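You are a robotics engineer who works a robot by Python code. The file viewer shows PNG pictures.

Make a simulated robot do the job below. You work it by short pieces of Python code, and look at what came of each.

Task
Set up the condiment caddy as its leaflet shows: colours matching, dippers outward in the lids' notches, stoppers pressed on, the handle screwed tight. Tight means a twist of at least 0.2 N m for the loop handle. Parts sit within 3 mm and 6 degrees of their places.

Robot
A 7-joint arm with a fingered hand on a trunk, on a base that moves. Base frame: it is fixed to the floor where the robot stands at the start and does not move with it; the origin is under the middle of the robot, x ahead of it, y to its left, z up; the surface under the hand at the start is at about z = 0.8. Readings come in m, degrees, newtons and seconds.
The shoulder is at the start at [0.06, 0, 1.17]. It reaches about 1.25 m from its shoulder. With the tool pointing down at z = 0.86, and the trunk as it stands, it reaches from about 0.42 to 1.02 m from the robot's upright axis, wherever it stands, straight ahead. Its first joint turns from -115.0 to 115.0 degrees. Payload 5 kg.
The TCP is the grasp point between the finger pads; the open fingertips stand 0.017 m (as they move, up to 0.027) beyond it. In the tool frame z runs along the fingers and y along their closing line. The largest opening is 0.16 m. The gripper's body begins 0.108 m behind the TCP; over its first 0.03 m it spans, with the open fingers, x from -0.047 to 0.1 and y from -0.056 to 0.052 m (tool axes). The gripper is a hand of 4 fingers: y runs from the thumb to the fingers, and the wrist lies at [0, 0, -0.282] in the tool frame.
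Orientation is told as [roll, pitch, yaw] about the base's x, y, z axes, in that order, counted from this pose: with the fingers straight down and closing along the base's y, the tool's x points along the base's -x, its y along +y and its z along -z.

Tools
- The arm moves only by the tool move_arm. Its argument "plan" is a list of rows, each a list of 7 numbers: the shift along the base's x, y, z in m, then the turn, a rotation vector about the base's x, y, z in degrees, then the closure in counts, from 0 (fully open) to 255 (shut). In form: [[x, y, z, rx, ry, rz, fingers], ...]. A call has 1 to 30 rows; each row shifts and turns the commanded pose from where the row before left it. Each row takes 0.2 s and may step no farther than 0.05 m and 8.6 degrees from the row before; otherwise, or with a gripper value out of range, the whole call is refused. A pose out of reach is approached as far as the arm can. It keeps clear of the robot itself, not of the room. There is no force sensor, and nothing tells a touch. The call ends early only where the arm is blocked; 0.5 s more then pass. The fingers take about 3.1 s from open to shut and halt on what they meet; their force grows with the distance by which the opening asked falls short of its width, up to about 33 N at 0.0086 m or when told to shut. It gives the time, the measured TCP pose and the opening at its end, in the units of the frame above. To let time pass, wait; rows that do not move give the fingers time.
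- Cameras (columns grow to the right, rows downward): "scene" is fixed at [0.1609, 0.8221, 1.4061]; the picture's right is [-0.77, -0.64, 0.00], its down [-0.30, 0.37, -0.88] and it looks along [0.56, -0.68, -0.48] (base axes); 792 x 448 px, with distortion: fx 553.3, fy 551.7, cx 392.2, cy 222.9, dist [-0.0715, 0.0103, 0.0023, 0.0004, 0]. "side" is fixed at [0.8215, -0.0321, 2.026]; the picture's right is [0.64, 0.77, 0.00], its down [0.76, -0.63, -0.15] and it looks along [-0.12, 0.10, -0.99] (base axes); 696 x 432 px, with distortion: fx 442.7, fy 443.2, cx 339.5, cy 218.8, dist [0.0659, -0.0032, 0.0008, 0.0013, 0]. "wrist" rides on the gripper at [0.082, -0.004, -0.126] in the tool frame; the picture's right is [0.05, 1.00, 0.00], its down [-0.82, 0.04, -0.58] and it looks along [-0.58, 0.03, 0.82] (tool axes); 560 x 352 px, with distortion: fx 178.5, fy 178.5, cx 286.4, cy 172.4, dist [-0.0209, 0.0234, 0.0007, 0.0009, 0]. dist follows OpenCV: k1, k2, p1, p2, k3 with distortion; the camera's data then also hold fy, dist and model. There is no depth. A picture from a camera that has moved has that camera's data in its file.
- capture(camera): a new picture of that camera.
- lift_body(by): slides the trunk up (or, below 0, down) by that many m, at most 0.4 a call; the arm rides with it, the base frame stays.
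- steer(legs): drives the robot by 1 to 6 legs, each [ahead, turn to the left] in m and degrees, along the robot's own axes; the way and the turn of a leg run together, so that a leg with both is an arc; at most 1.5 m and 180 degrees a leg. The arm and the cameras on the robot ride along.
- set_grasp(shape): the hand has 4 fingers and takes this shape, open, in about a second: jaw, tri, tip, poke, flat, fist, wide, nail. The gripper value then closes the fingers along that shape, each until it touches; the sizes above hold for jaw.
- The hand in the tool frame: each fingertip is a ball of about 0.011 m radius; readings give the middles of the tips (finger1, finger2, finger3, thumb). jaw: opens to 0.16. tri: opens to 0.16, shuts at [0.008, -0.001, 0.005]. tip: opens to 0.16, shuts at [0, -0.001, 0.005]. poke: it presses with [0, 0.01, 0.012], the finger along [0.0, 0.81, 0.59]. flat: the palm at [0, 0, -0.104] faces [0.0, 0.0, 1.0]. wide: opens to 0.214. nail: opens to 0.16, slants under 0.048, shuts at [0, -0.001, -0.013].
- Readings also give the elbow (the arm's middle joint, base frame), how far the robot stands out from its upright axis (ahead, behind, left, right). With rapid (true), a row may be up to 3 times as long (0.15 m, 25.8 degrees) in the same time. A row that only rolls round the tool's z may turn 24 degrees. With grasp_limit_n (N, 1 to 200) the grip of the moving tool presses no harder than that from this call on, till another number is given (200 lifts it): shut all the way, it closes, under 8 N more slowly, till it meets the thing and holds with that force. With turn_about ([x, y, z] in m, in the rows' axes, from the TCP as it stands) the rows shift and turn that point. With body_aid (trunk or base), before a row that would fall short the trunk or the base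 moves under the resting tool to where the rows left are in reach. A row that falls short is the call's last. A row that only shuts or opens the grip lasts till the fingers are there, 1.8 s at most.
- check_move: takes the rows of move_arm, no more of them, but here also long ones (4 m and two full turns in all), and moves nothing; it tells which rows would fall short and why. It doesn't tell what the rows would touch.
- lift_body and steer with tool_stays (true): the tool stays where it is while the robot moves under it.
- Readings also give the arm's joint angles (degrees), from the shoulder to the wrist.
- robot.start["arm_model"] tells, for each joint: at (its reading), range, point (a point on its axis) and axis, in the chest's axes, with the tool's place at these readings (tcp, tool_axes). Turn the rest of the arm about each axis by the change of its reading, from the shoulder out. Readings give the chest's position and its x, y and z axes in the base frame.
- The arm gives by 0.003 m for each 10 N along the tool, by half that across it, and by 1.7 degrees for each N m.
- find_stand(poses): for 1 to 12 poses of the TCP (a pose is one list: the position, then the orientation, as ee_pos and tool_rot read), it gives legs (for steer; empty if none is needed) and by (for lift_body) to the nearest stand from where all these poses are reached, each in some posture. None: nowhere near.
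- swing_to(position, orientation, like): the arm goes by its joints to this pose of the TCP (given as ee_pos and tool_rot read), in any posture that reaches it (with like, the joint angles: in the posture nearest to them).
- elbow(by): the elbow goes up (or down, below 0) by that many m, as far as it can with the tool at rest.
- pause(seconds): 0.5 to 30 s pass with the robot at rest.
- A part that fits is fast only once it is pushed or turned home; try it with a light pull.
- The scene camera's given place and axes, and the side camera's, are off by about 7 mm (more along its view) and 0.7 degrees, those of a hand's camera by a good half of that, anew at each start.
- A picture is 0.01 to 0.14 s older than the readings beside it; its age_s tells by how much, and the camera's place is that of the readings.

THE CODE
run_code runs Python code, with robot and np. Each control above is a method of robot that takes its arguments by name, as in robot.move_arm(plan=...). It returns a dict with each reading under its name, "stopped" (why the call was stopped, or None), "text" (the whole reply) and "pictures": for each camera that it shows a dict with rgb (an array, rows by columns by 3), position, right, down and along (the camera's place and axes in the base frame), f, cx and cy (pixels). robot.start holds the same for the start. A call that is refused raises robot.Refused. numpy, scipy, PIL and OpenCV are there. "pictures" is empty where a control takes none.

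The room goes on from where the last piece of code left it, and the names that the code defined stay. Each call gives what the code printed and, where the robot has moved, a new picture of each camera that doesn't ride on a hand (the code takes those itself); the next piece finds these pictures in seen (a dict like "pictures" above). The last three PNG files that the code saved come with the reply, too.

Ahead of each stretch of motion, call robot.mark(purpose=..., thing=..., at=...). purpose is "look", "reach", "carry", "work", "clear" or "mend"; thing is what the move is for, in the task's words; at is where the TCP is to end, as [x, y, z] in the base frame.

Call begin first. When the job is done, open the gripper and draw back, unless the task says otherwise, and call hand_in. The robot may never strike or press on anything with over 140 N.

Request:
begin()

```text
The code runs in /workdir/runs/start0.
time_s: 0.0
ee_pos: [0.4305, -0.4657, 1.0643]
tool_rot: [0.1, 0.1, 0.0]
grip_width: 0.16
shape: jaw
fingertips: [[0.03, 0.0897, 0.0066], [-0.0006, 0.0902, 0.0061], [-0.0303, 0.0898, 0.0071], [0.0006, -0.0921, 0.0035]]
joint angles: [71.6, 23.0, 24.7, 110.2, -12.5, 49.4, -130.5]
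elbow: [0.1497, -0.2149, 1.6156]
trunk travel left (down, up): [-0.525, 0.465]
robot x, y, heading: [-0.001, 0.0014, 0.1]
stands out: [0.5, 0.31, 0.35, 0.574]
chest position: [-0.0007, -0.0012, 1.17]
chest axes: [[1.0, 0.0, 0.0], [0.0, 1.0, 0.0001], [0.0, -0.0001, 1.0]]
at 0 s; pictures: scene, side
```

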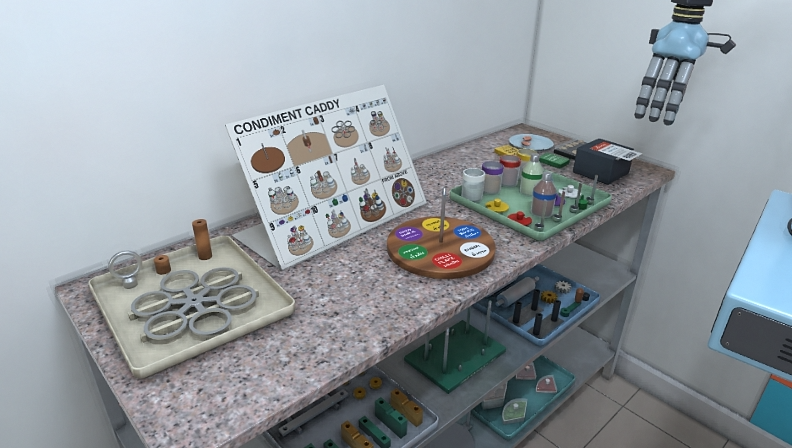

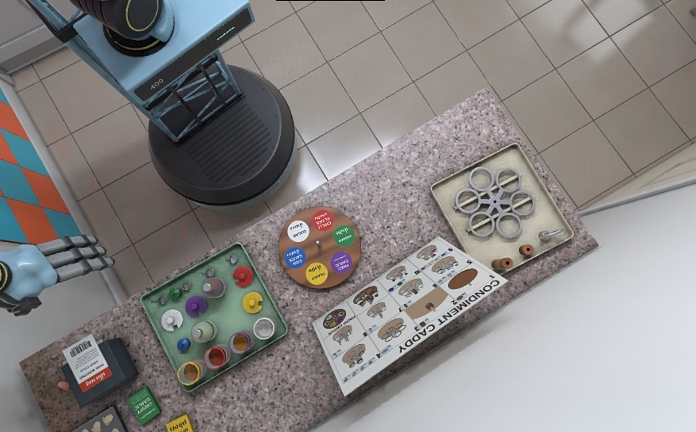

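```python
import numpy as np, cv2
from PIL import Image
print(robot.start.keys())
for k,v in robot.start.items():
    if k not in('pictures','text'): print(k,v)
P=robot.start['pictures']
for k in P:
    print(k,{a:b for a,b in P[k].items() if a!='rgb'})
def crop(rgb,x0,y0,x1,y1,s,name):
    im=Image.fromarray(rgb[y0:y1,x0:x1]).resize(((x1-x0)*s,(y1-y0)*s),Image.BICUBIC)
    im.save(name)
crop(P['scene']['rgb'],215,75,435,275,6,'a.png')
crop(P['side']['rgb'],300,225,520,405,6,'b.png')
crop(P['side']['rgb'],130,195,380,405,5,'c.png')
```

```text
dict_keys(['stopped', 'text', 'time_s', 'ee_pos', 'tool_rot', 'grip_width', 'shape', 'fingertips', 'joint angles', 'elbow', 'trunk travel left (down, up)', 'robot x, y, heading', 'stands out', 'chest position', 'chest axes', 'pictures', 'arm_model'])
stopped None
time_s 0.0
ee_pos [0.4305, -0.4657, 1.0643]
tool_rot [0.1, 0.1, 0.0]
grip_width 0.16
shape jaw
fingertips [[0.03, 0.0897, 0.0066], [-0.0006, 0.0902, 0.0061], [-0.0303, 0.0898, 0.0071], [0.0006, -0.0921, 0.0035]]
joint angles [71.6, 23.0, 24.7, 110.2, -12.5, 49.4, -130.5]
elbow [0.1497, -0.2149, 1.6156]
trunk travel left (down, up) [-0.525, 0.465]
robot x, y, heading [-0.001, 0.0014, 0.1]
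stands out [0.5, 0.31, 0.35, 0.574]
chest position [-0.0007, -0.0012, 1.17]
chest axes [[1.0, 0.0, 0.0], [0.0, 1.0, 0.0001], [0.0, -0.0001, 1.0]]
arm_model {'at': [71.6, 22.99, 24.73, 110.22, -12.45, 49.38, -130.46], 'range': [[-112.0, 112.0], [-18.0, 155.0], [-147.0, 147.0], [2.0, 147.0], [-164.0, 164.0], [-115.0, 115.0], [-172.0, 172.0]], 'point': [[0.06, 0.0001, -0.0999], [0.06, 0.0001, 0.0001], [0.0784, -0.0553, 0.138], [0.15, -0.2134, 0.4443], [0.25, -0.3109, 0.3804], [0.431, -0.4653, 0.1764], [0.431, -0.4653, 0.1064]], 'axis': [[0.0, -0.0001, -1.0], [0.9489, 0.3156, 0.0], [0.1232, -0.3704, 0.9206], [0.7403, 0.6521, 0.1633], [0.5775, -0.4927, -0.651], [0.6487, 0.761, -0.0004], [-0.0001, -0.0004, -1.0]], 'slides': [False, False, False, False, False, False, False], 'tcp': [0.431, -0.4654, -0.1053], 'tool_axes': [[-1.0, -0.0002, 0.0001], [-0.0002, 1.0, -0.0004], [-0.0001, -0.0004, -1.0]]}
scene {'position': array([0.1609, 0.8221, 1.4061]), 'right': array([-0.7714, -0.6364,  0.    ]), 'down': array([-0.3026,  0.3667, -0.8797]), 'along': array([ 0.5599, -0.6786, -0.4754]), 'f': 553.3, 'cx': 392.2, 'cy': 222.9, 'fy': 551.7, 'dist': array([-0.0715,  0.0103,  0.0023,  0.0004,  0.    ]), 'model': 'radial', 'age_s': 0.048}
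wrist {'position': array([ 0.3492, -0.469 ,  1.1885]), 'right': array([-5.270e-02,  9.987e-01, -7.000e-04]), 'down': array([0.8162, 0.0435, 0.5761]), 'along': array([ 0.5753,  0.0298, -0.8174]), 'f': 178.5, 'cx': 286.4, 'cy': 172.4, 'fy': 178.5, 'dist': array([-0.0209,  0.0234,  0.0007,  0.0009,  0.    ]), 'model': 'radial', 'age_s': 0.032}
side {'position': array([ 0.8215, -0.0321,  2.026 ]), 'right': array([0.6397, 0.7686, 0.    ]), 'down': array([ 0.7595, -0.6321, -0.1537]), 'along': array([-0.1181,  0.0983, -0.9881]), 'f': 442.7, 'cx': 339.5, 'cy': 218.8, 'fy': 443.2, 'dist': array([ 0.0659, -0.0032,  0.0008,  0.0013,  0.    ]), 'model': 'radial', 'age_s': 0.081}
at 0 s; pictures: a.png, b.png, c.png
```

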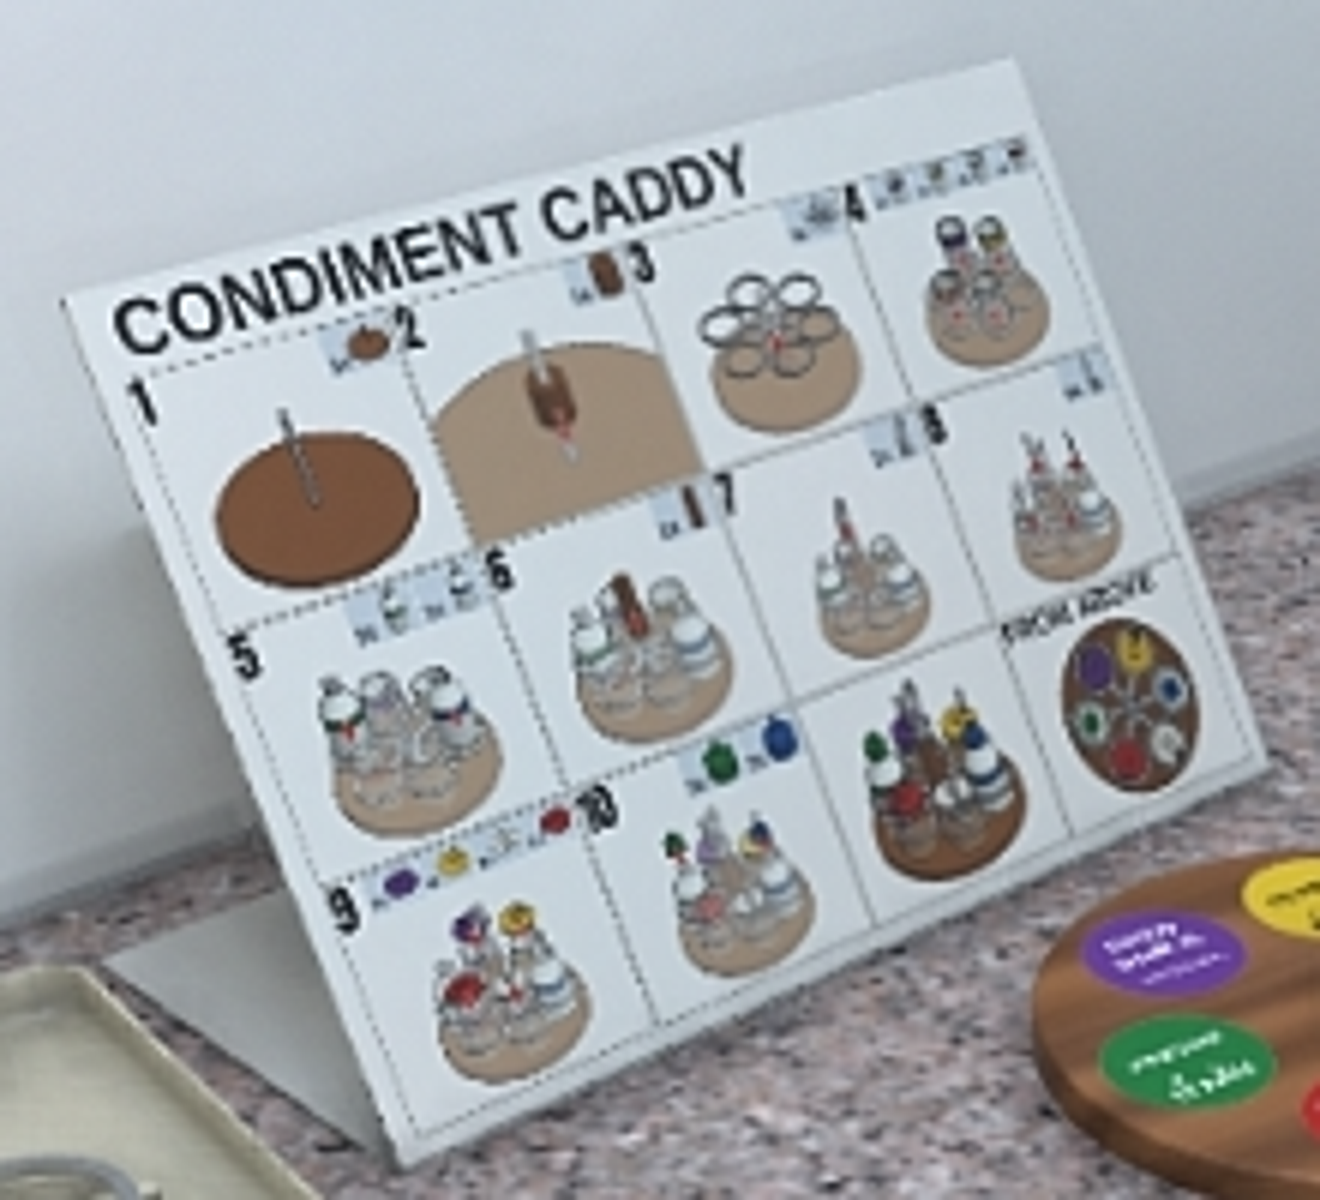

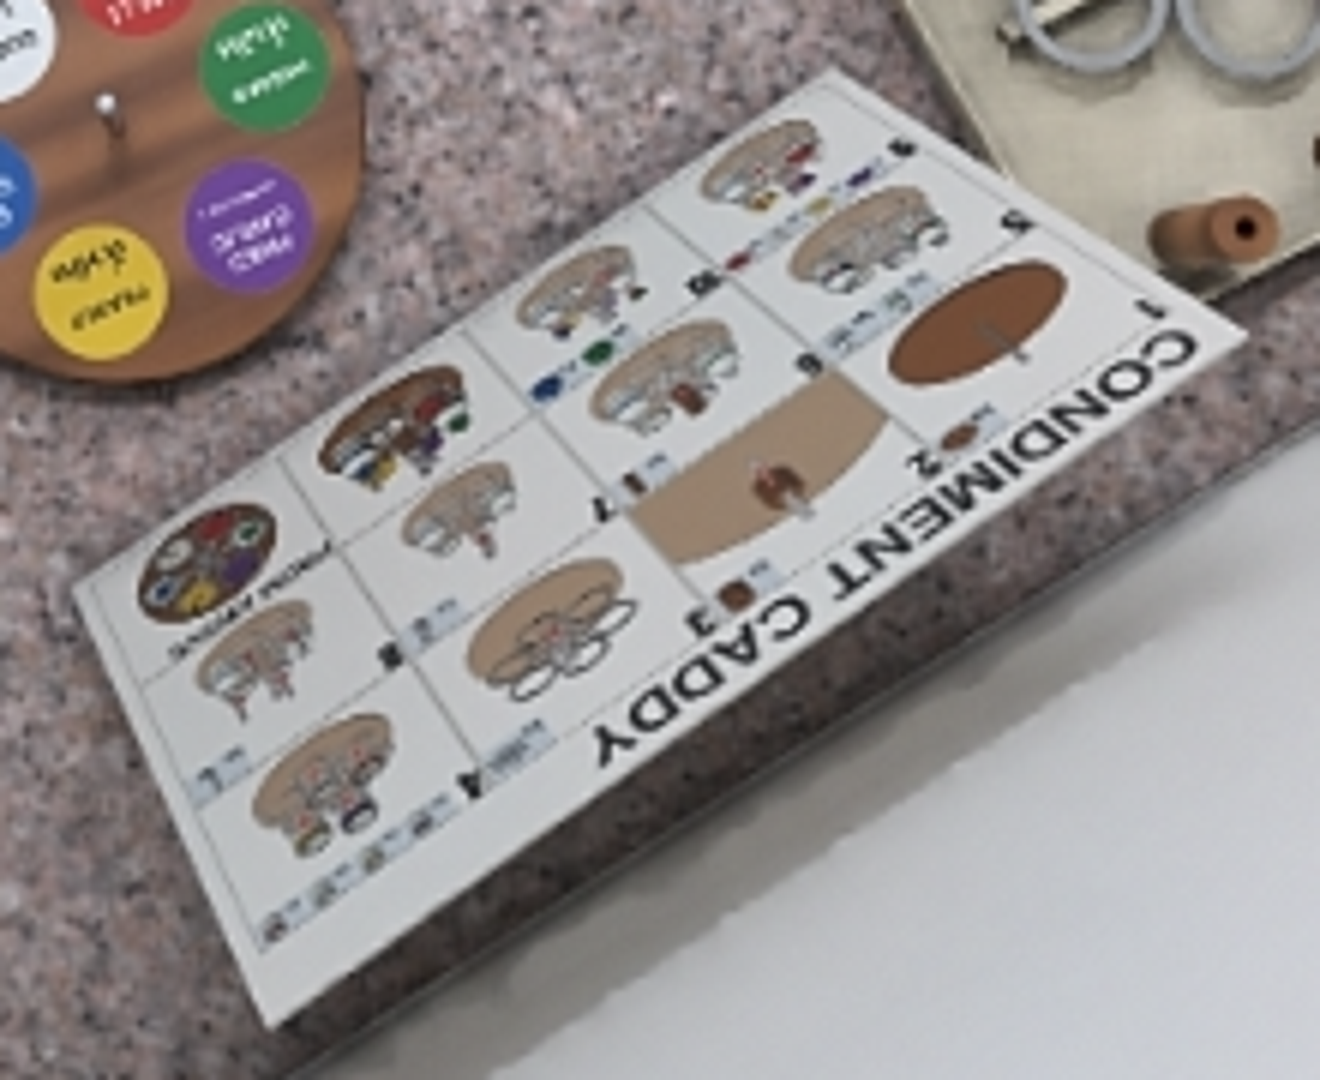

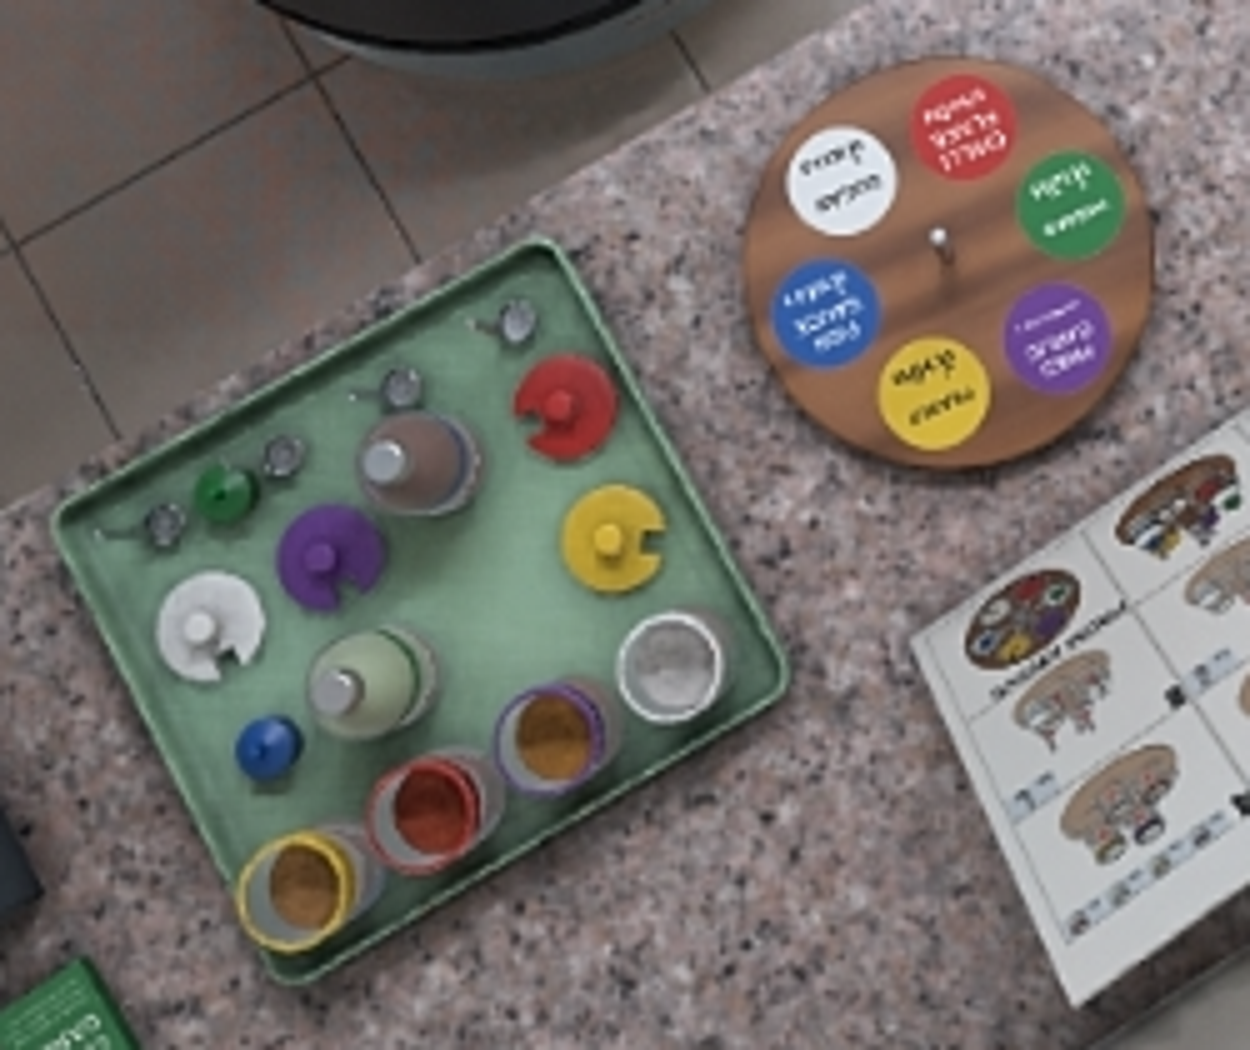

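```python
crop(P['scene']['rgb'],440,135,625,250,7,'a.png')
crop(P['scene']['rgb'],80,205,305,385,6,'b.png')
crop(P['side']['rgb'],420,135,585,285,8,'c.png')
```

```text
at 0 s; pictures: a.png, b.png, c.png
```

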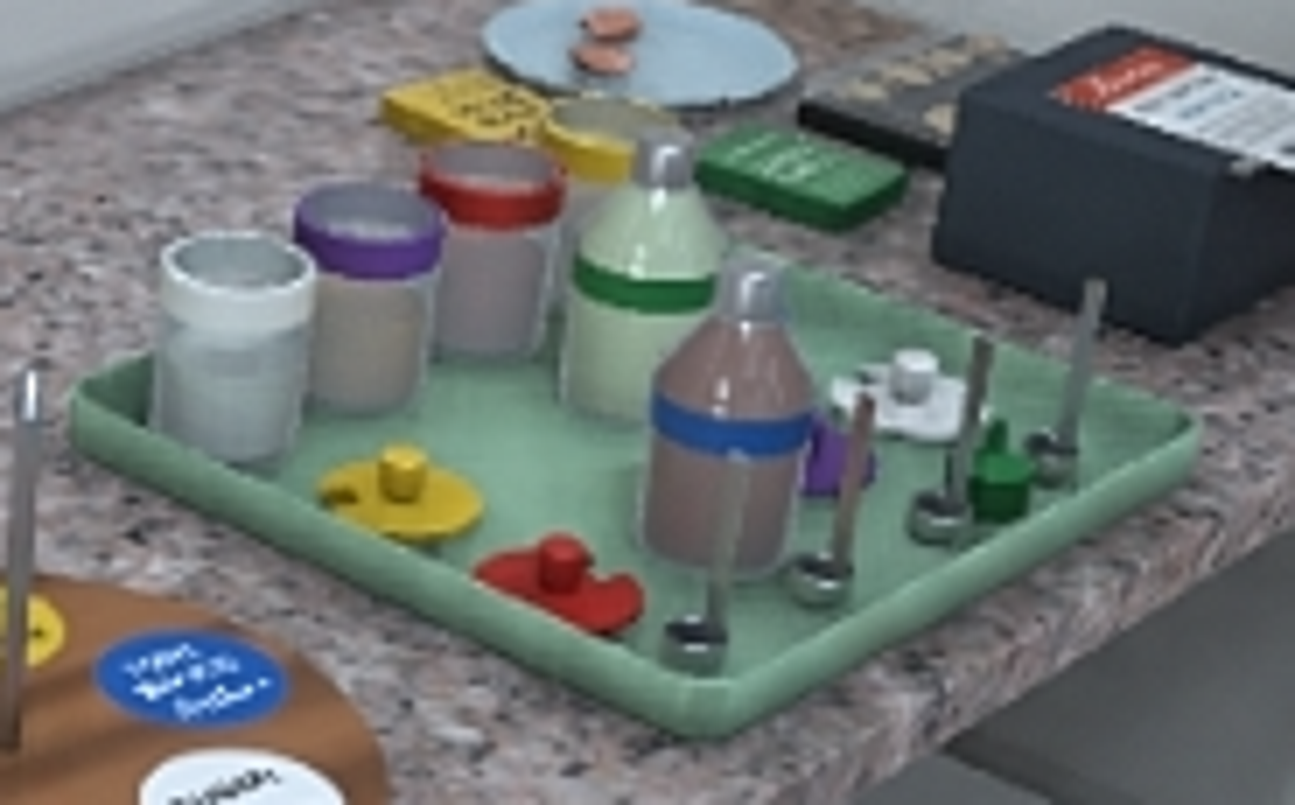

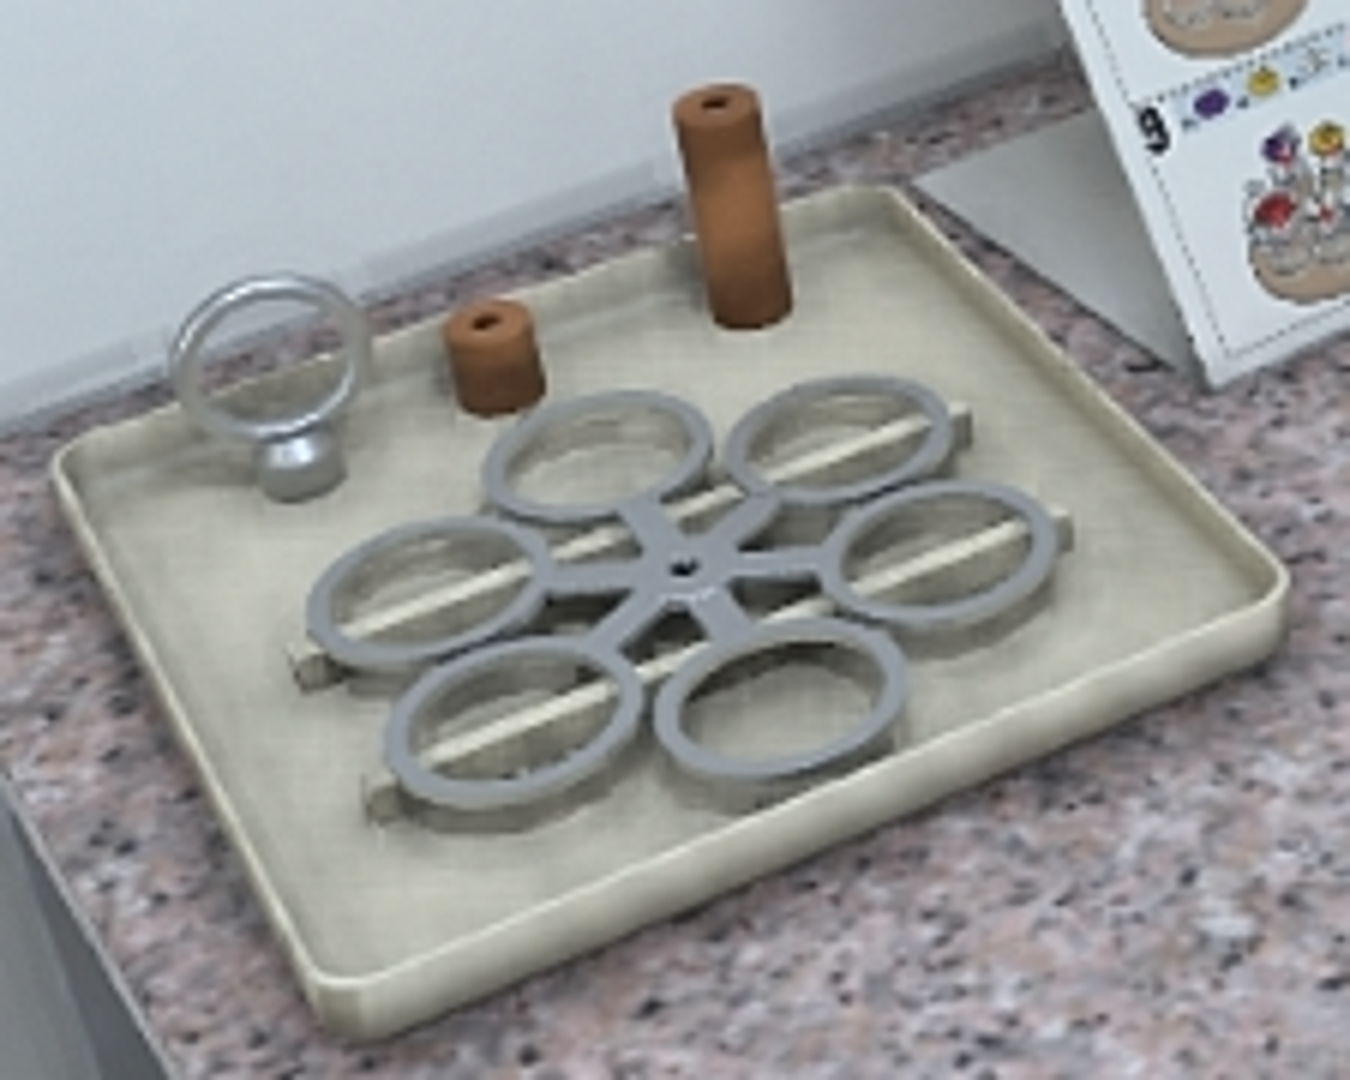

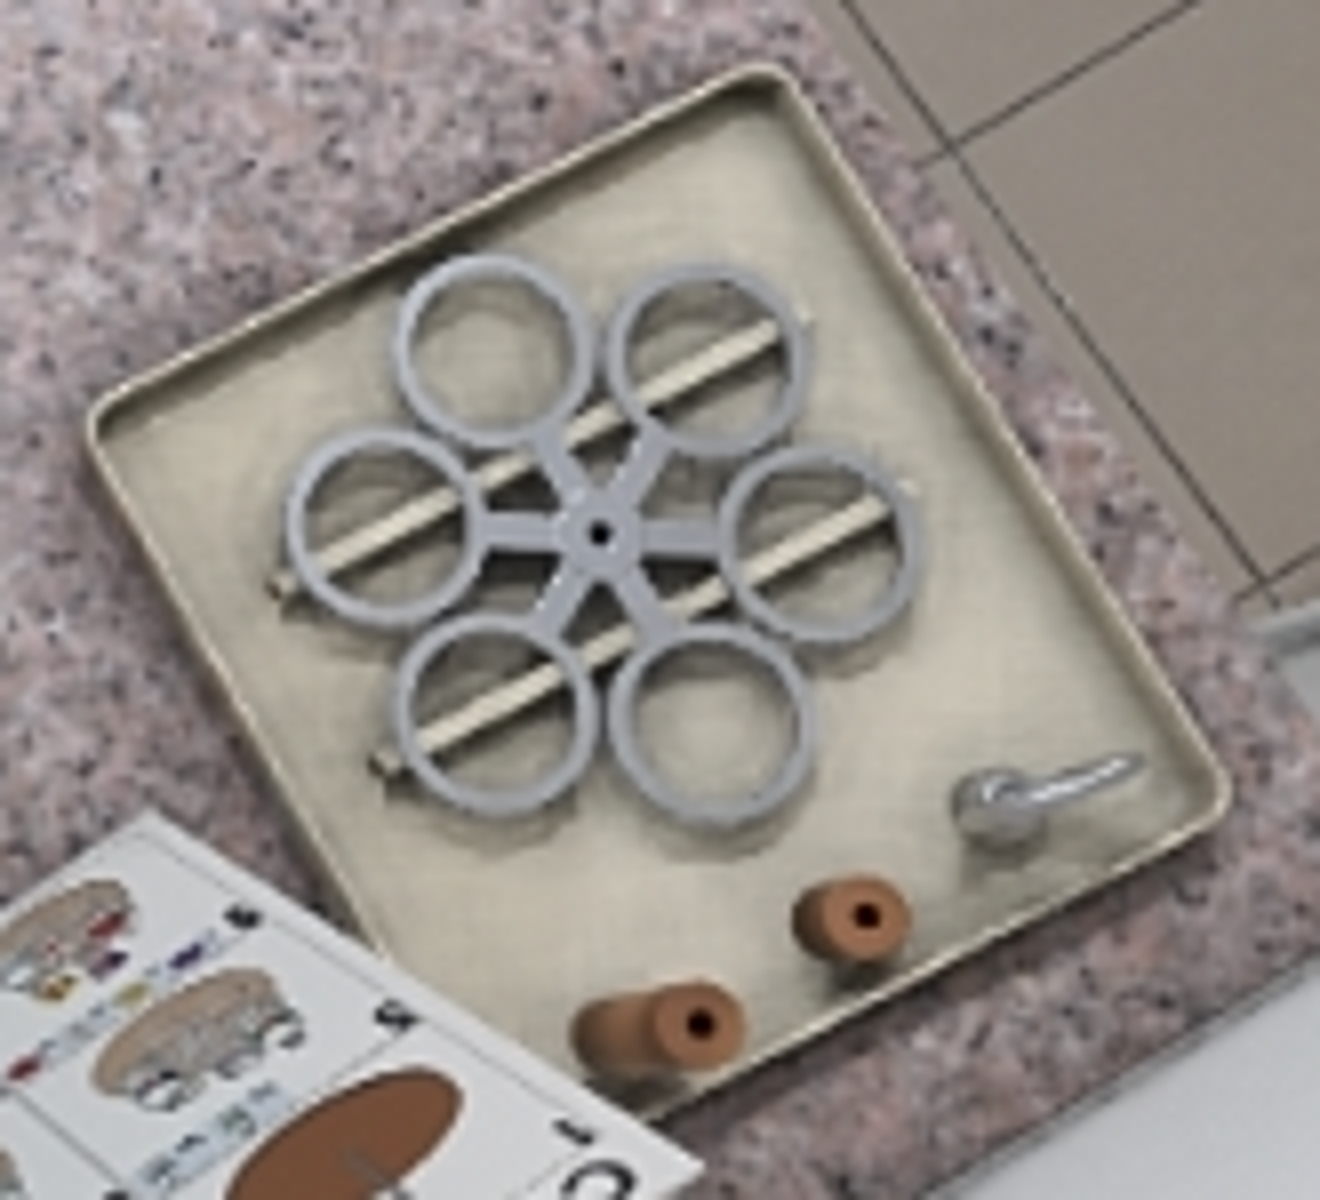

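```python
from scipy.spatial.transform import Rotation as Rot
from scipy.optimize import least_squares
def camK(c): return np.array([[c['f'],0,c['cx']],[0,c.get('fy',c['f']),c['cy']],[0,0,1.]])
def camR(c):
    R=np.array([c['right'],c['down'],c['along']],float)
    u,s,vt=np.linalg.svd(R); return u@vt
def ray(c,uv):
    p=cv2.undistortPointsIter(np.array(uv,float).reshape(-1,1,2),camK(c),np.array(c['dist'],float),None,None,(3,50,1e-9)).reshape(-1,2)
    d=np.c_[p,np.ones(len(p))]@camR(c)
    d/=np.linalg.norm(d,axis=1)[:,None]
    return d[0] if np.ndim(uv)==1 else d
def proj(c,X):
    X=np.array(X,float); one=X.ndim==1
    Xc=(X.reshape(-1,3)-c['position'])@camR(c).T
    x=Xc[:,0]/Xc[:,2]; y=Xc[:,1]/Xc[:,2]; r2=x*x+y*y
    k1,k2,p1,p2,k3=c['dist']
    f=1+k1*r2+k2*r2**2+k3*r2**3
    xd=x*f+2*p1*x*y+p2*(r2+2*x*x); yd=y*f+p1*(r2+2*y*y)+2*p2*x*y
    uv=np.c_[c['f']*xd+c['cx'],c.get('fy',c['f'])*yd+c['cy']]
    return uv[0] if one else uv
def onz(c,uv,z):
    d=ray(c,uv); o=np.array(c['position'])
    if d.ndim==1: return o+d*(z-o[2])/d[2]
    return o+d*((z-o[2])/d[:,2])[:,None]
def tri(obs):
    A=np.zeros((3,3));b=np.zeros(3)
    for c,uv in obs:
        d=ray(c,uv);M=np.eye(3)-np.outer(d,d);A+=M;b+=M@c['position']
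    X=np.linalg.solve(A,b)
    return X,[np.round(proj(c,X)-uv,1) for c,uv in obs]
def px(x0,y0,s,u,v): return np.array([x0+(u+.5)/s-.5,y0+(v+.5)/s-.5])
np.set_printoptions(precision=4,suppress=True,linewidth=150)
SC=P['scene'];SD=P['side']
pts={'rodtop':(px(440,135,7,30,372),px(130,195,5,938,236)),
'short':(px(80,205,6,486,322),px(420,135,8,866,915)),
'long':(px(80,205,6,715,103),px(420,135,8,700,1024)),
'frame':(px(80,205,6,683,568),px(420,135,8,599,534)),
'yknob':(px(440,135,7,402,455),px(130,195,5,608,540)),
'rknob':(px(440,135,7,562,545),px(130,195,5,559,407)),
'wknob':(px(440,135,7,914,358),px(130,195,5,199,626)),
'wjar':(px(440,135,7,237,262),px(130,195,5,670,667)),
'pjar':(px(440,135,7,368,210),px(130,195,5,550,740)),
'rjar':(px(440,135,7,492,166),px(130,195,5,422,815)),
'bbot':(px(440,135,7,757,268),px(130,195,5,381,461)),
'gbot':(px(440,135,7,663,145),px(130,195,5,334,690)),
'bluespot':(px(440,135,7,192,678),px(130,195,5,826,313)),
'purpspot':(px(215,75,6,1163,953),px(130,195,5,1057,338)),
'greenspot':(px(215,75,6,1187,1062),px(130,195,5,1070,204)),
'd1top':(px(440,135,7,1095,280),px(130,195,5,97,535)),
'd3top':(px(440,135,7,864,396),px(130,195,5,352,397)),
'leafTL':(px(215,75,6,62,298),px(300,225,6,1248,332)),
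'leafTR':(px(215,75,6,1012,58),px(300,225,6,272,1028)),
'leafBL':(px(215,75,6,402,1166),px(300,225,6,830,68)),
'leafBR':(px(215,75,6,1268,768),px(300,225,6,72,586)),
}
for k,(a,b) in pts.items(): print(k,*tri([(SC,a),(SD,b)]))
Image.fromarray(P['wrist']['rgb']).resize((1120,704),Image.BICUBIC).save('a.png')
crop(P['scene']['rgb'],620,0,750,135,7,'b.png')
crop(P['side']['rgb'],0,215,130,325,8,'c.png')
```

```text
rodtop [ 0.705  -0.0012  0.9542] [array([ 1.8, -0.1]), array([1.4, 0.4])]
short [1.0615 0.4178 0.8502] [array([2.5, 0.5]), array([ 2. , -0.1])]
long [1.0435 0.3352 0.9014] [array([2.4, 0.5]), array([ 2., -0.])]
frame [0.9139 0.4432 0.8379] [array([2.7, 0.5]), array([ 1.8, -0.1])]
yknob [ 0.7065 -0.2311  0.8422] [array([ 2. , -0.2]), array([1.7, 0.5])]
rknob [ 0.6352 -0.2092  0.8406] [array([ 2.1, -0.2]), array([1.7, 0.6])]
wknob [ 0.6061 -0.4179  0.8426] [array([ 2.2, -0.4]), array([2. , 0.7])]
wjar [ 0.7794 -0.2374  0.89  ] [array([ 1.8, -0.1]), array([1.7, 0.5])]
pjar [ 0.7683 -0.3041  0.891 ] [array([ 1.5, -0.2]), array([1.4, 0.4])]
rjar [ 0.7565 -0.3731  0.8898] [array([ 1.7, -0.2]), array([1.7, 0.5])]
bbot [ 0.6127 -0.2798  0.9203] [array([ 1.9, -0.3]), array([1.7, 0.6])]
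gbot [ 0.6858 -0.3613  0.9197] [array([ 2.1, -0.3]), array([2. , 0.7])]
bluespot [ 0.6858 -0.0701  0.8334] [array([ 2. , -0.1]), array([1.5, 0.4])]
purpspot [0.7754 0.017  0.8339] [array([2.1, 0. ]), array([1.6, 0.3])]
greenspot [0.7245 0.0688 0.8333] [array([2.3, 0. ]), array([1.6, 0.4])]
d1top [ 0.5469 -0.4146  0.8906] [array([ 2.2, -0.5]), array([2. , 0.8])]
d3top [ 0.5712 -0.2793  0.8876] [array([ 1.8, -0.3]), array([1.5, 0.6])]
leafTL [1.035  0.2525 1.0791] [array([1.7, 0.4]), array([ 1.6, -0. ])]
leafTR [ 0.9943 -0.1589  1.0804] [array([1. , 0.1]), array([1.2, 0.3])]
leafBL [0.8886 0.267  0.823 ] [array([2.5, 0.3]), array([1.8, 0.1])]
leafBR [ 0.8468 -0.143   0.8231] [array([ 2.1, -0. ]), array([1.8, 0.4])]
at 0 s; pictures: a.png, b.png, c.png
```

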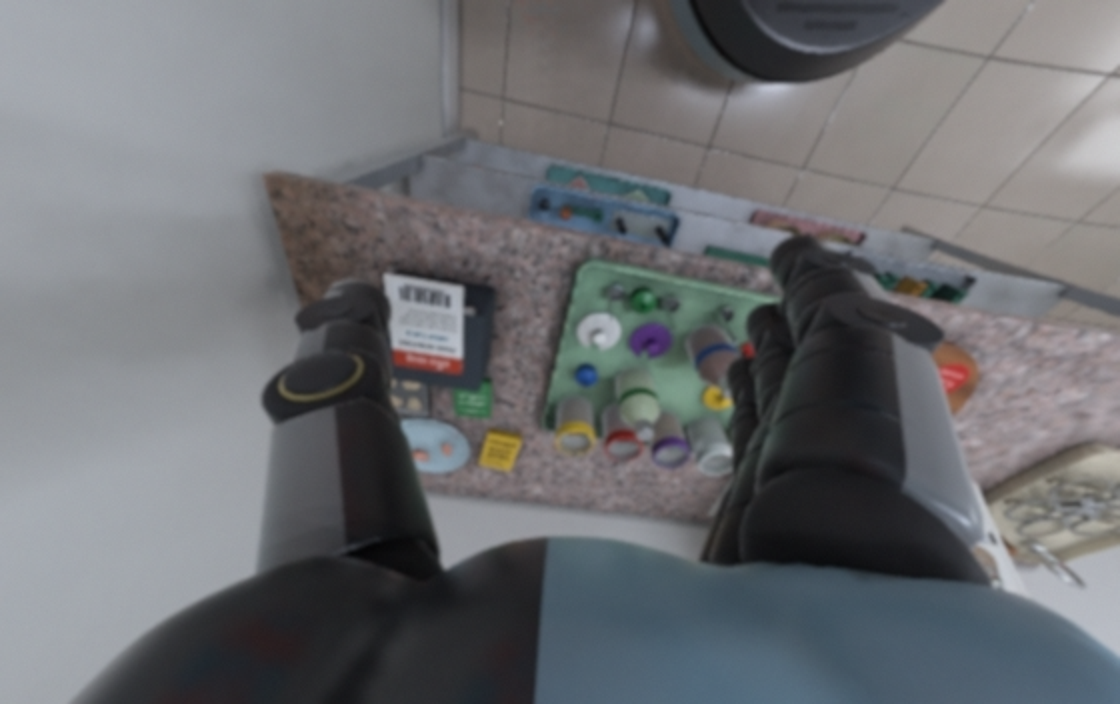

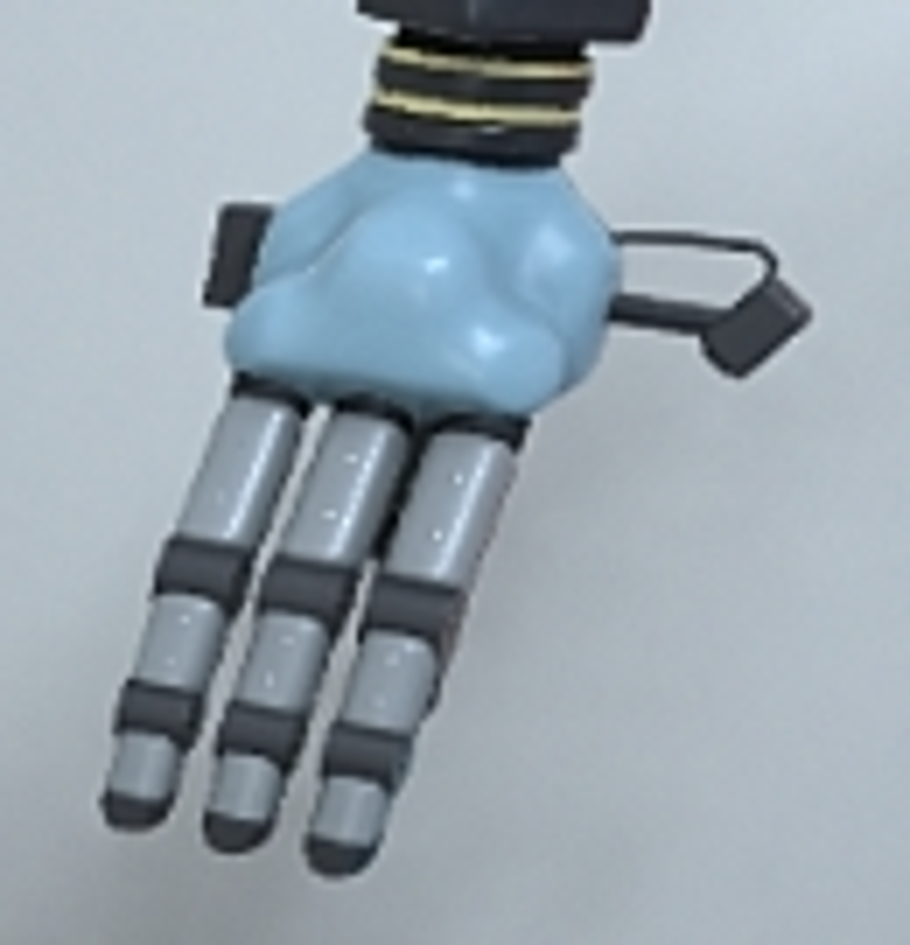

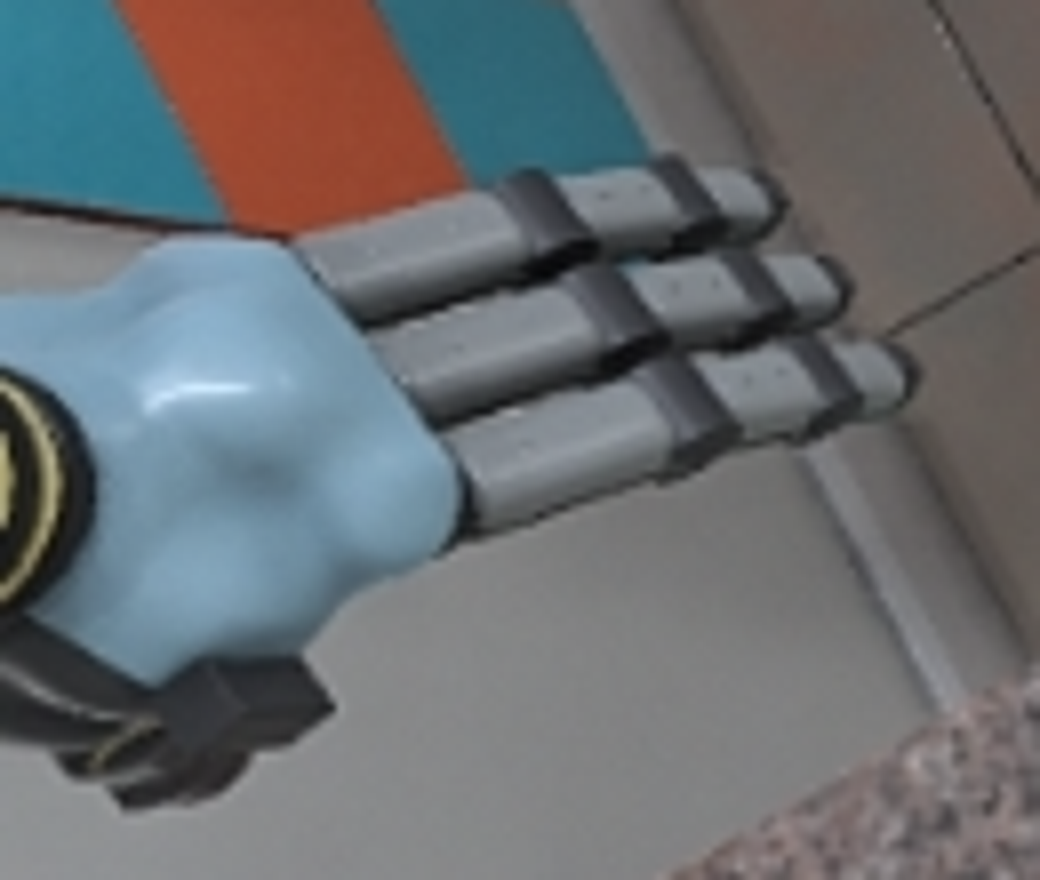

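```python
for uv in [(486,88),(598,245),(20,364),(270,222),(130,300)]:
    print(uv,onz(SD,uv,0.82))
for uv in [(149,140),(293,140),(220,204),(250,75),(170,185),(275,182)]:
    print('base',uv,onz(SD,uv,0.3))
for uv in [(230,213),(297,160)]:
    print('baselow',uv,onz(SD,uv,0.05))
print('handle',tri([(SC,px(80,205,6,270,280)),(SD,px(420,135,8,1085,776))]))
poses=[[1.06,0.418,0.85,0,0,0],[1.06,0.5,0.88,0,0,0],[1.06,0.5,1.0,0,0,0],[0.705,0,1.05,0,0,0],[0.63,0,0.88,0,0,0],[0.745,-0.44,0.88,0,0,90],[0.57,-0.21,0.88,0,0,0]]
r=robot.find_stand(poses=poses);print(r['text'])
c1=robot.capture(camera='side');print(c1.keys());
a=c1['pictures']['side']['rgb'].astype(float)-SD['rgb'];print(a.std(),c1['text'])
```

```text
(486, 88) [0.6544 0.65   0.82  ]
(598, 245) [1.1729 0.5732 0.82  ]
(20, 364) [ 0.4442 -0.7734  0.82  ]
(270, 222) [ 0.5618 -0.0647  0.82  ]
(130, 300) [ 0.4896 -0.4762  0.82  ]
base (149, 140) [-0.119  -0.2431  0.3   ]
base (293, 140) [0.2468 0.2012 0.3   ]
base (220, 204) [ 0.2676 -0.1855  0.3   ]
base (250, 75) [-0.0813  0.2392  0.3   ]
base (170, 185) [ 0.0816 -0.2897  0.3   ]
base (275, 182) [0.3363 0.0367 0.3   ]
baselow (230, 213) [ 0.2488 -0.1983  0.05  ]
baselow (297, 160) [0.2495 0.1892 0.05  ]
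handle (array([1.0621, 0.4815, 0.8959]), [array([1.6, 0.4]), array([ 1.3, -0.1])])
legs: [[0.0, 45.0], [0.3182, 0.0], [0.0, -45.0]]
by: 0.0
dict_keys(['stopped', 'text', 'taken', 'pictures'])
1.0825962398775566 taken
at 0 s; pictures: scene, side
```

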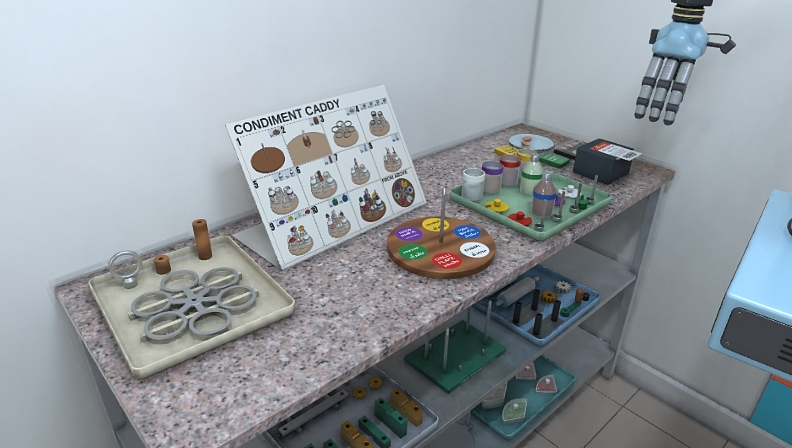

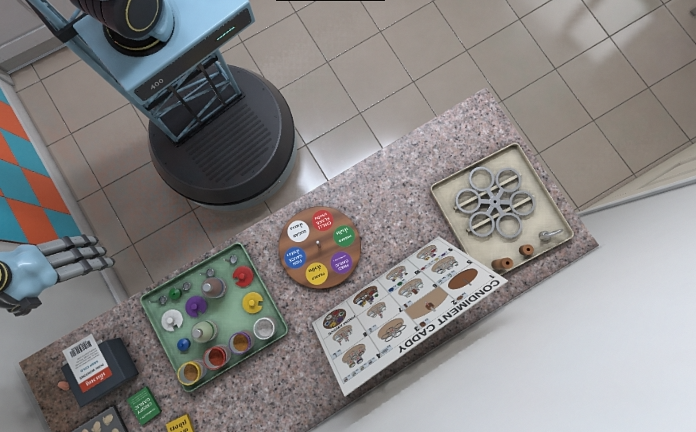

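```python
def cap(name,n=4):
    cs=[robot.capture(camera=name)['pictures'][name] for i in range(n)]
    c=dict(cs[-1]); c['img']=np.mean([k['rgb'].astype(np.float32) for k in cs],0)
    c['rgb']=np.clip(c['img']+.5,0,255).astype(np.uint8)
    c['spread']=np.std([k['position'] for k in cs],0)
    return c
SC0=cap('scene',8);SD0=cap('side',8);W0=cap('wrist',6)
print(W0['spread'],W0['position'],P['wrist']['position'])
crop(SC0['rgb'],672,170,792,448,4,'a.png')
crop(SD0['rgb'],40,0,310,220,4,'b.png')
print(tri([(SC,(772,190)),(SD,(120,88))]))
print(robot.check_move(plan=[[0,0,0,0,0,0,0]])['text'])
```

```text
[0. 0. 0.] [ 0.3492 -0.469   1.1885] [ 0.3492 -0.469   1.1885]
(array([ 0.1771, -0.1227,  1.0697]), [array([ 8.4, -2.9]), array([5.1, 3.7])])
every row is in reach
fingertips at the last pose, as now bent (base frame): [[0.401, -0.376, 1.058], [0.431, -0.376, 1.058], [0.461, -0.376, 1.058], [0.431, -0.558, 1.061]]
at 0 s; pictures: scene, side, a.png, b.png
```

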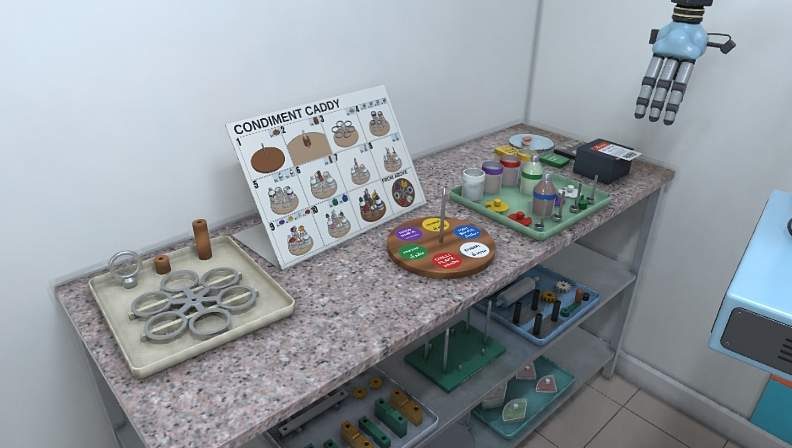

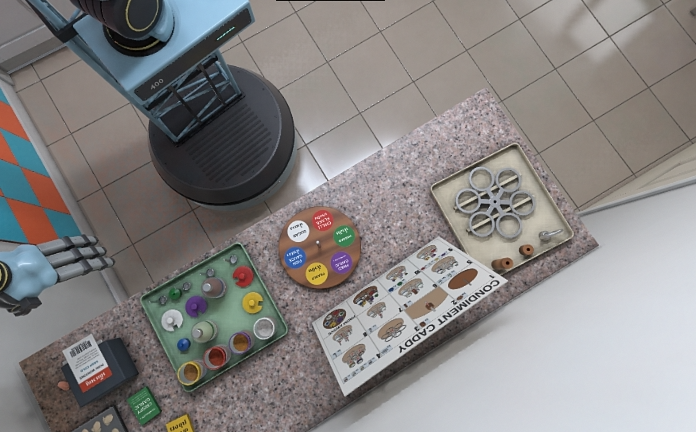

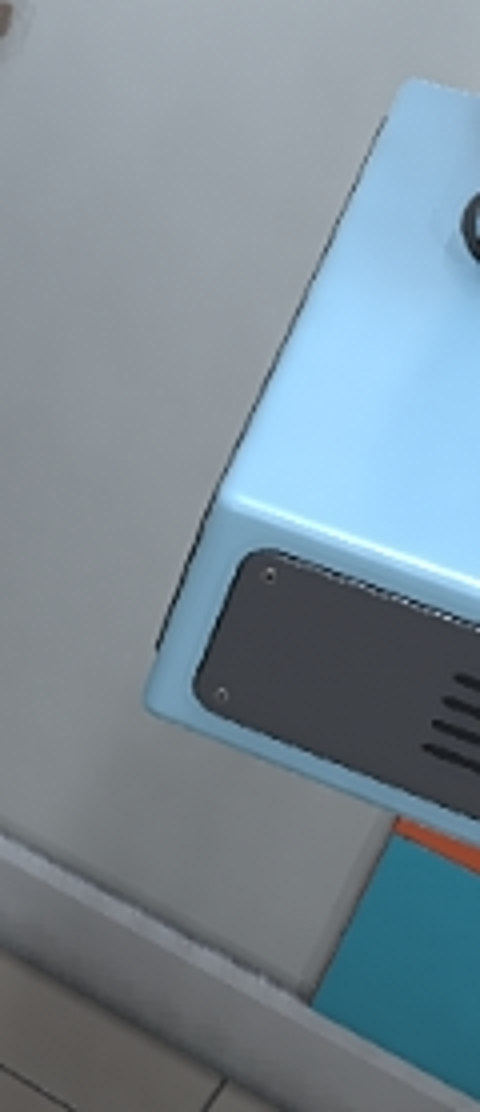

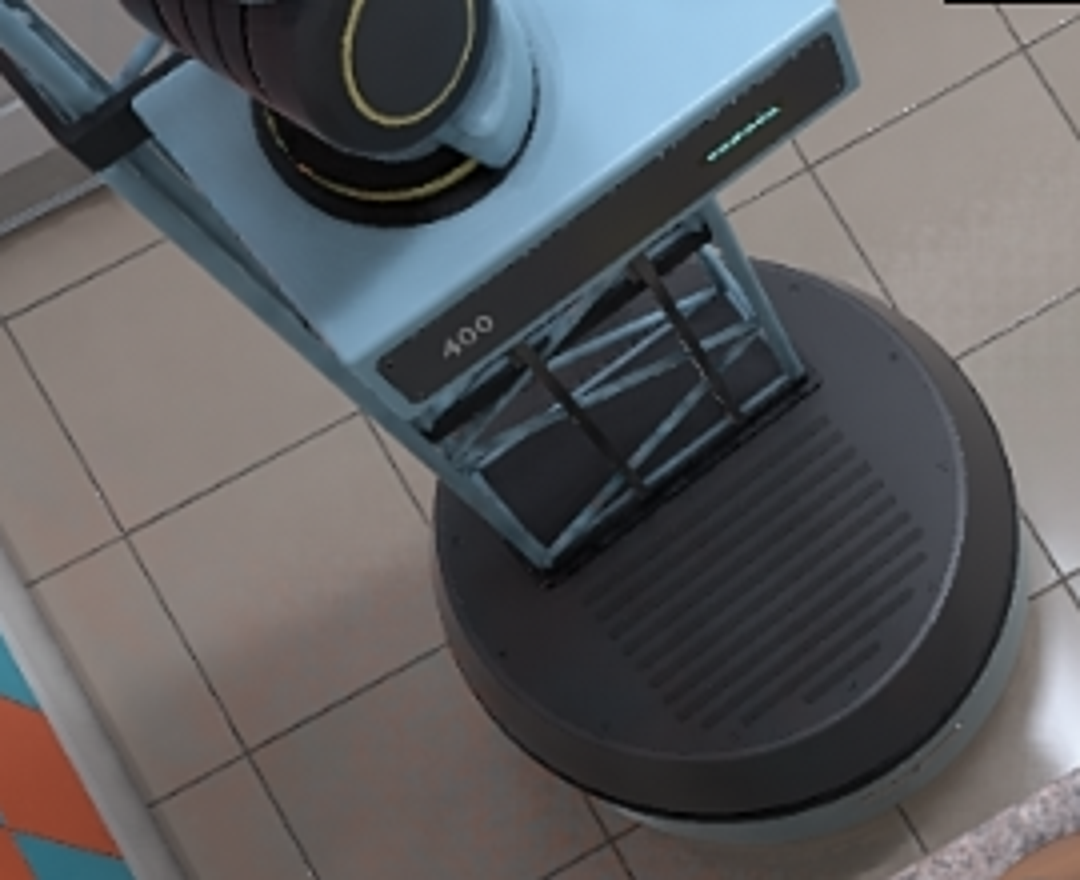

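```python
R0=np.diag([-1.,1,-1])
def Rtool(rpy): return Rot.from_euler('xyz',rpy,degrees=True).as_matrix()@R0
LAST=[robot.start]
def show(r):
    LAST[0]=r
    print({k:r.get(k) for k in ('stopped','time_s','ee_pos','tool_rot','grip_width','joint angles','robot x, y, heading','chest position')}); print('tips',r.get('fingertips'))
V=[]
def snap(tag,n=4,fixed=True):
    r=LAST[0]
    v={'tag':tag,'p':np.array(r['ee_pos']),'rpy':np.array(r['tool_rot']),'R':Rtool(r['tool_rot']),'tips':np.array(r['fingertips']),'w':r['grip_width'],'q':r['joint angles'],'wrist':cap('wrist',n)}
    if fixed: v['scene']=cap('scene',n); v['side']=cap('side',n)
    V.append(v)
    print('view',len(V)-1,tag,'cam in tool',v['R'].T@(v['wrist']['position']-v['p']),Rot.from_matrix(v['R'].T@camR(v['wrist']).T).as_euler('xyz',degrees=True))
    return v
def big(c,name,s=2): Image.fromarray(c['rgb']).resize((c['rgb'].shape[1]*s,c['rgb'].shape[0]*s),Image.BICUBIC).save(name)
snap('start',6)
robot.mark(purpose='reach',thing='short spacer',at=[0.787,-0.14,1.064])
show(robot.steer(legs=[[0.19,30]]))
v=snap('after drive');big(v['wrist'],'a.png')
```

```text
view 0 start cam in tool [ 0.0815 -0.0031 -0.1241] [-35.2706  -0.1453  86.9786]
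{'stopped': None, 'time_s': 2.2, 'ee_pos': [0.7902, -0.1349, 1.0629], 'tool_rot': [0.0, 0.1, 30.3], 'grip_width': 0.16, 'joint angles': [71.6, 23.0, 24.7, 110.2, -12.5, 49.4, -130.4], 'robot x, y, heading': [0.1818, 0.0518, 30.2], 'chest position': [0.1831, 0.0494, 1.1695]}
tips [[0.0304, 0.0898, 0.0054], [-0.0003, 0.091, 0.0055], [-0.0298, 0.0897, 0.006], [0.0006, -0.0921, 0.0035]]
view 1 after drive cam in tool [ 0.0824 -0.0029 -0.1252] [-35.2633  -0.0357  87.0005]
at 2 s; pictures: scene, side, a.png
```

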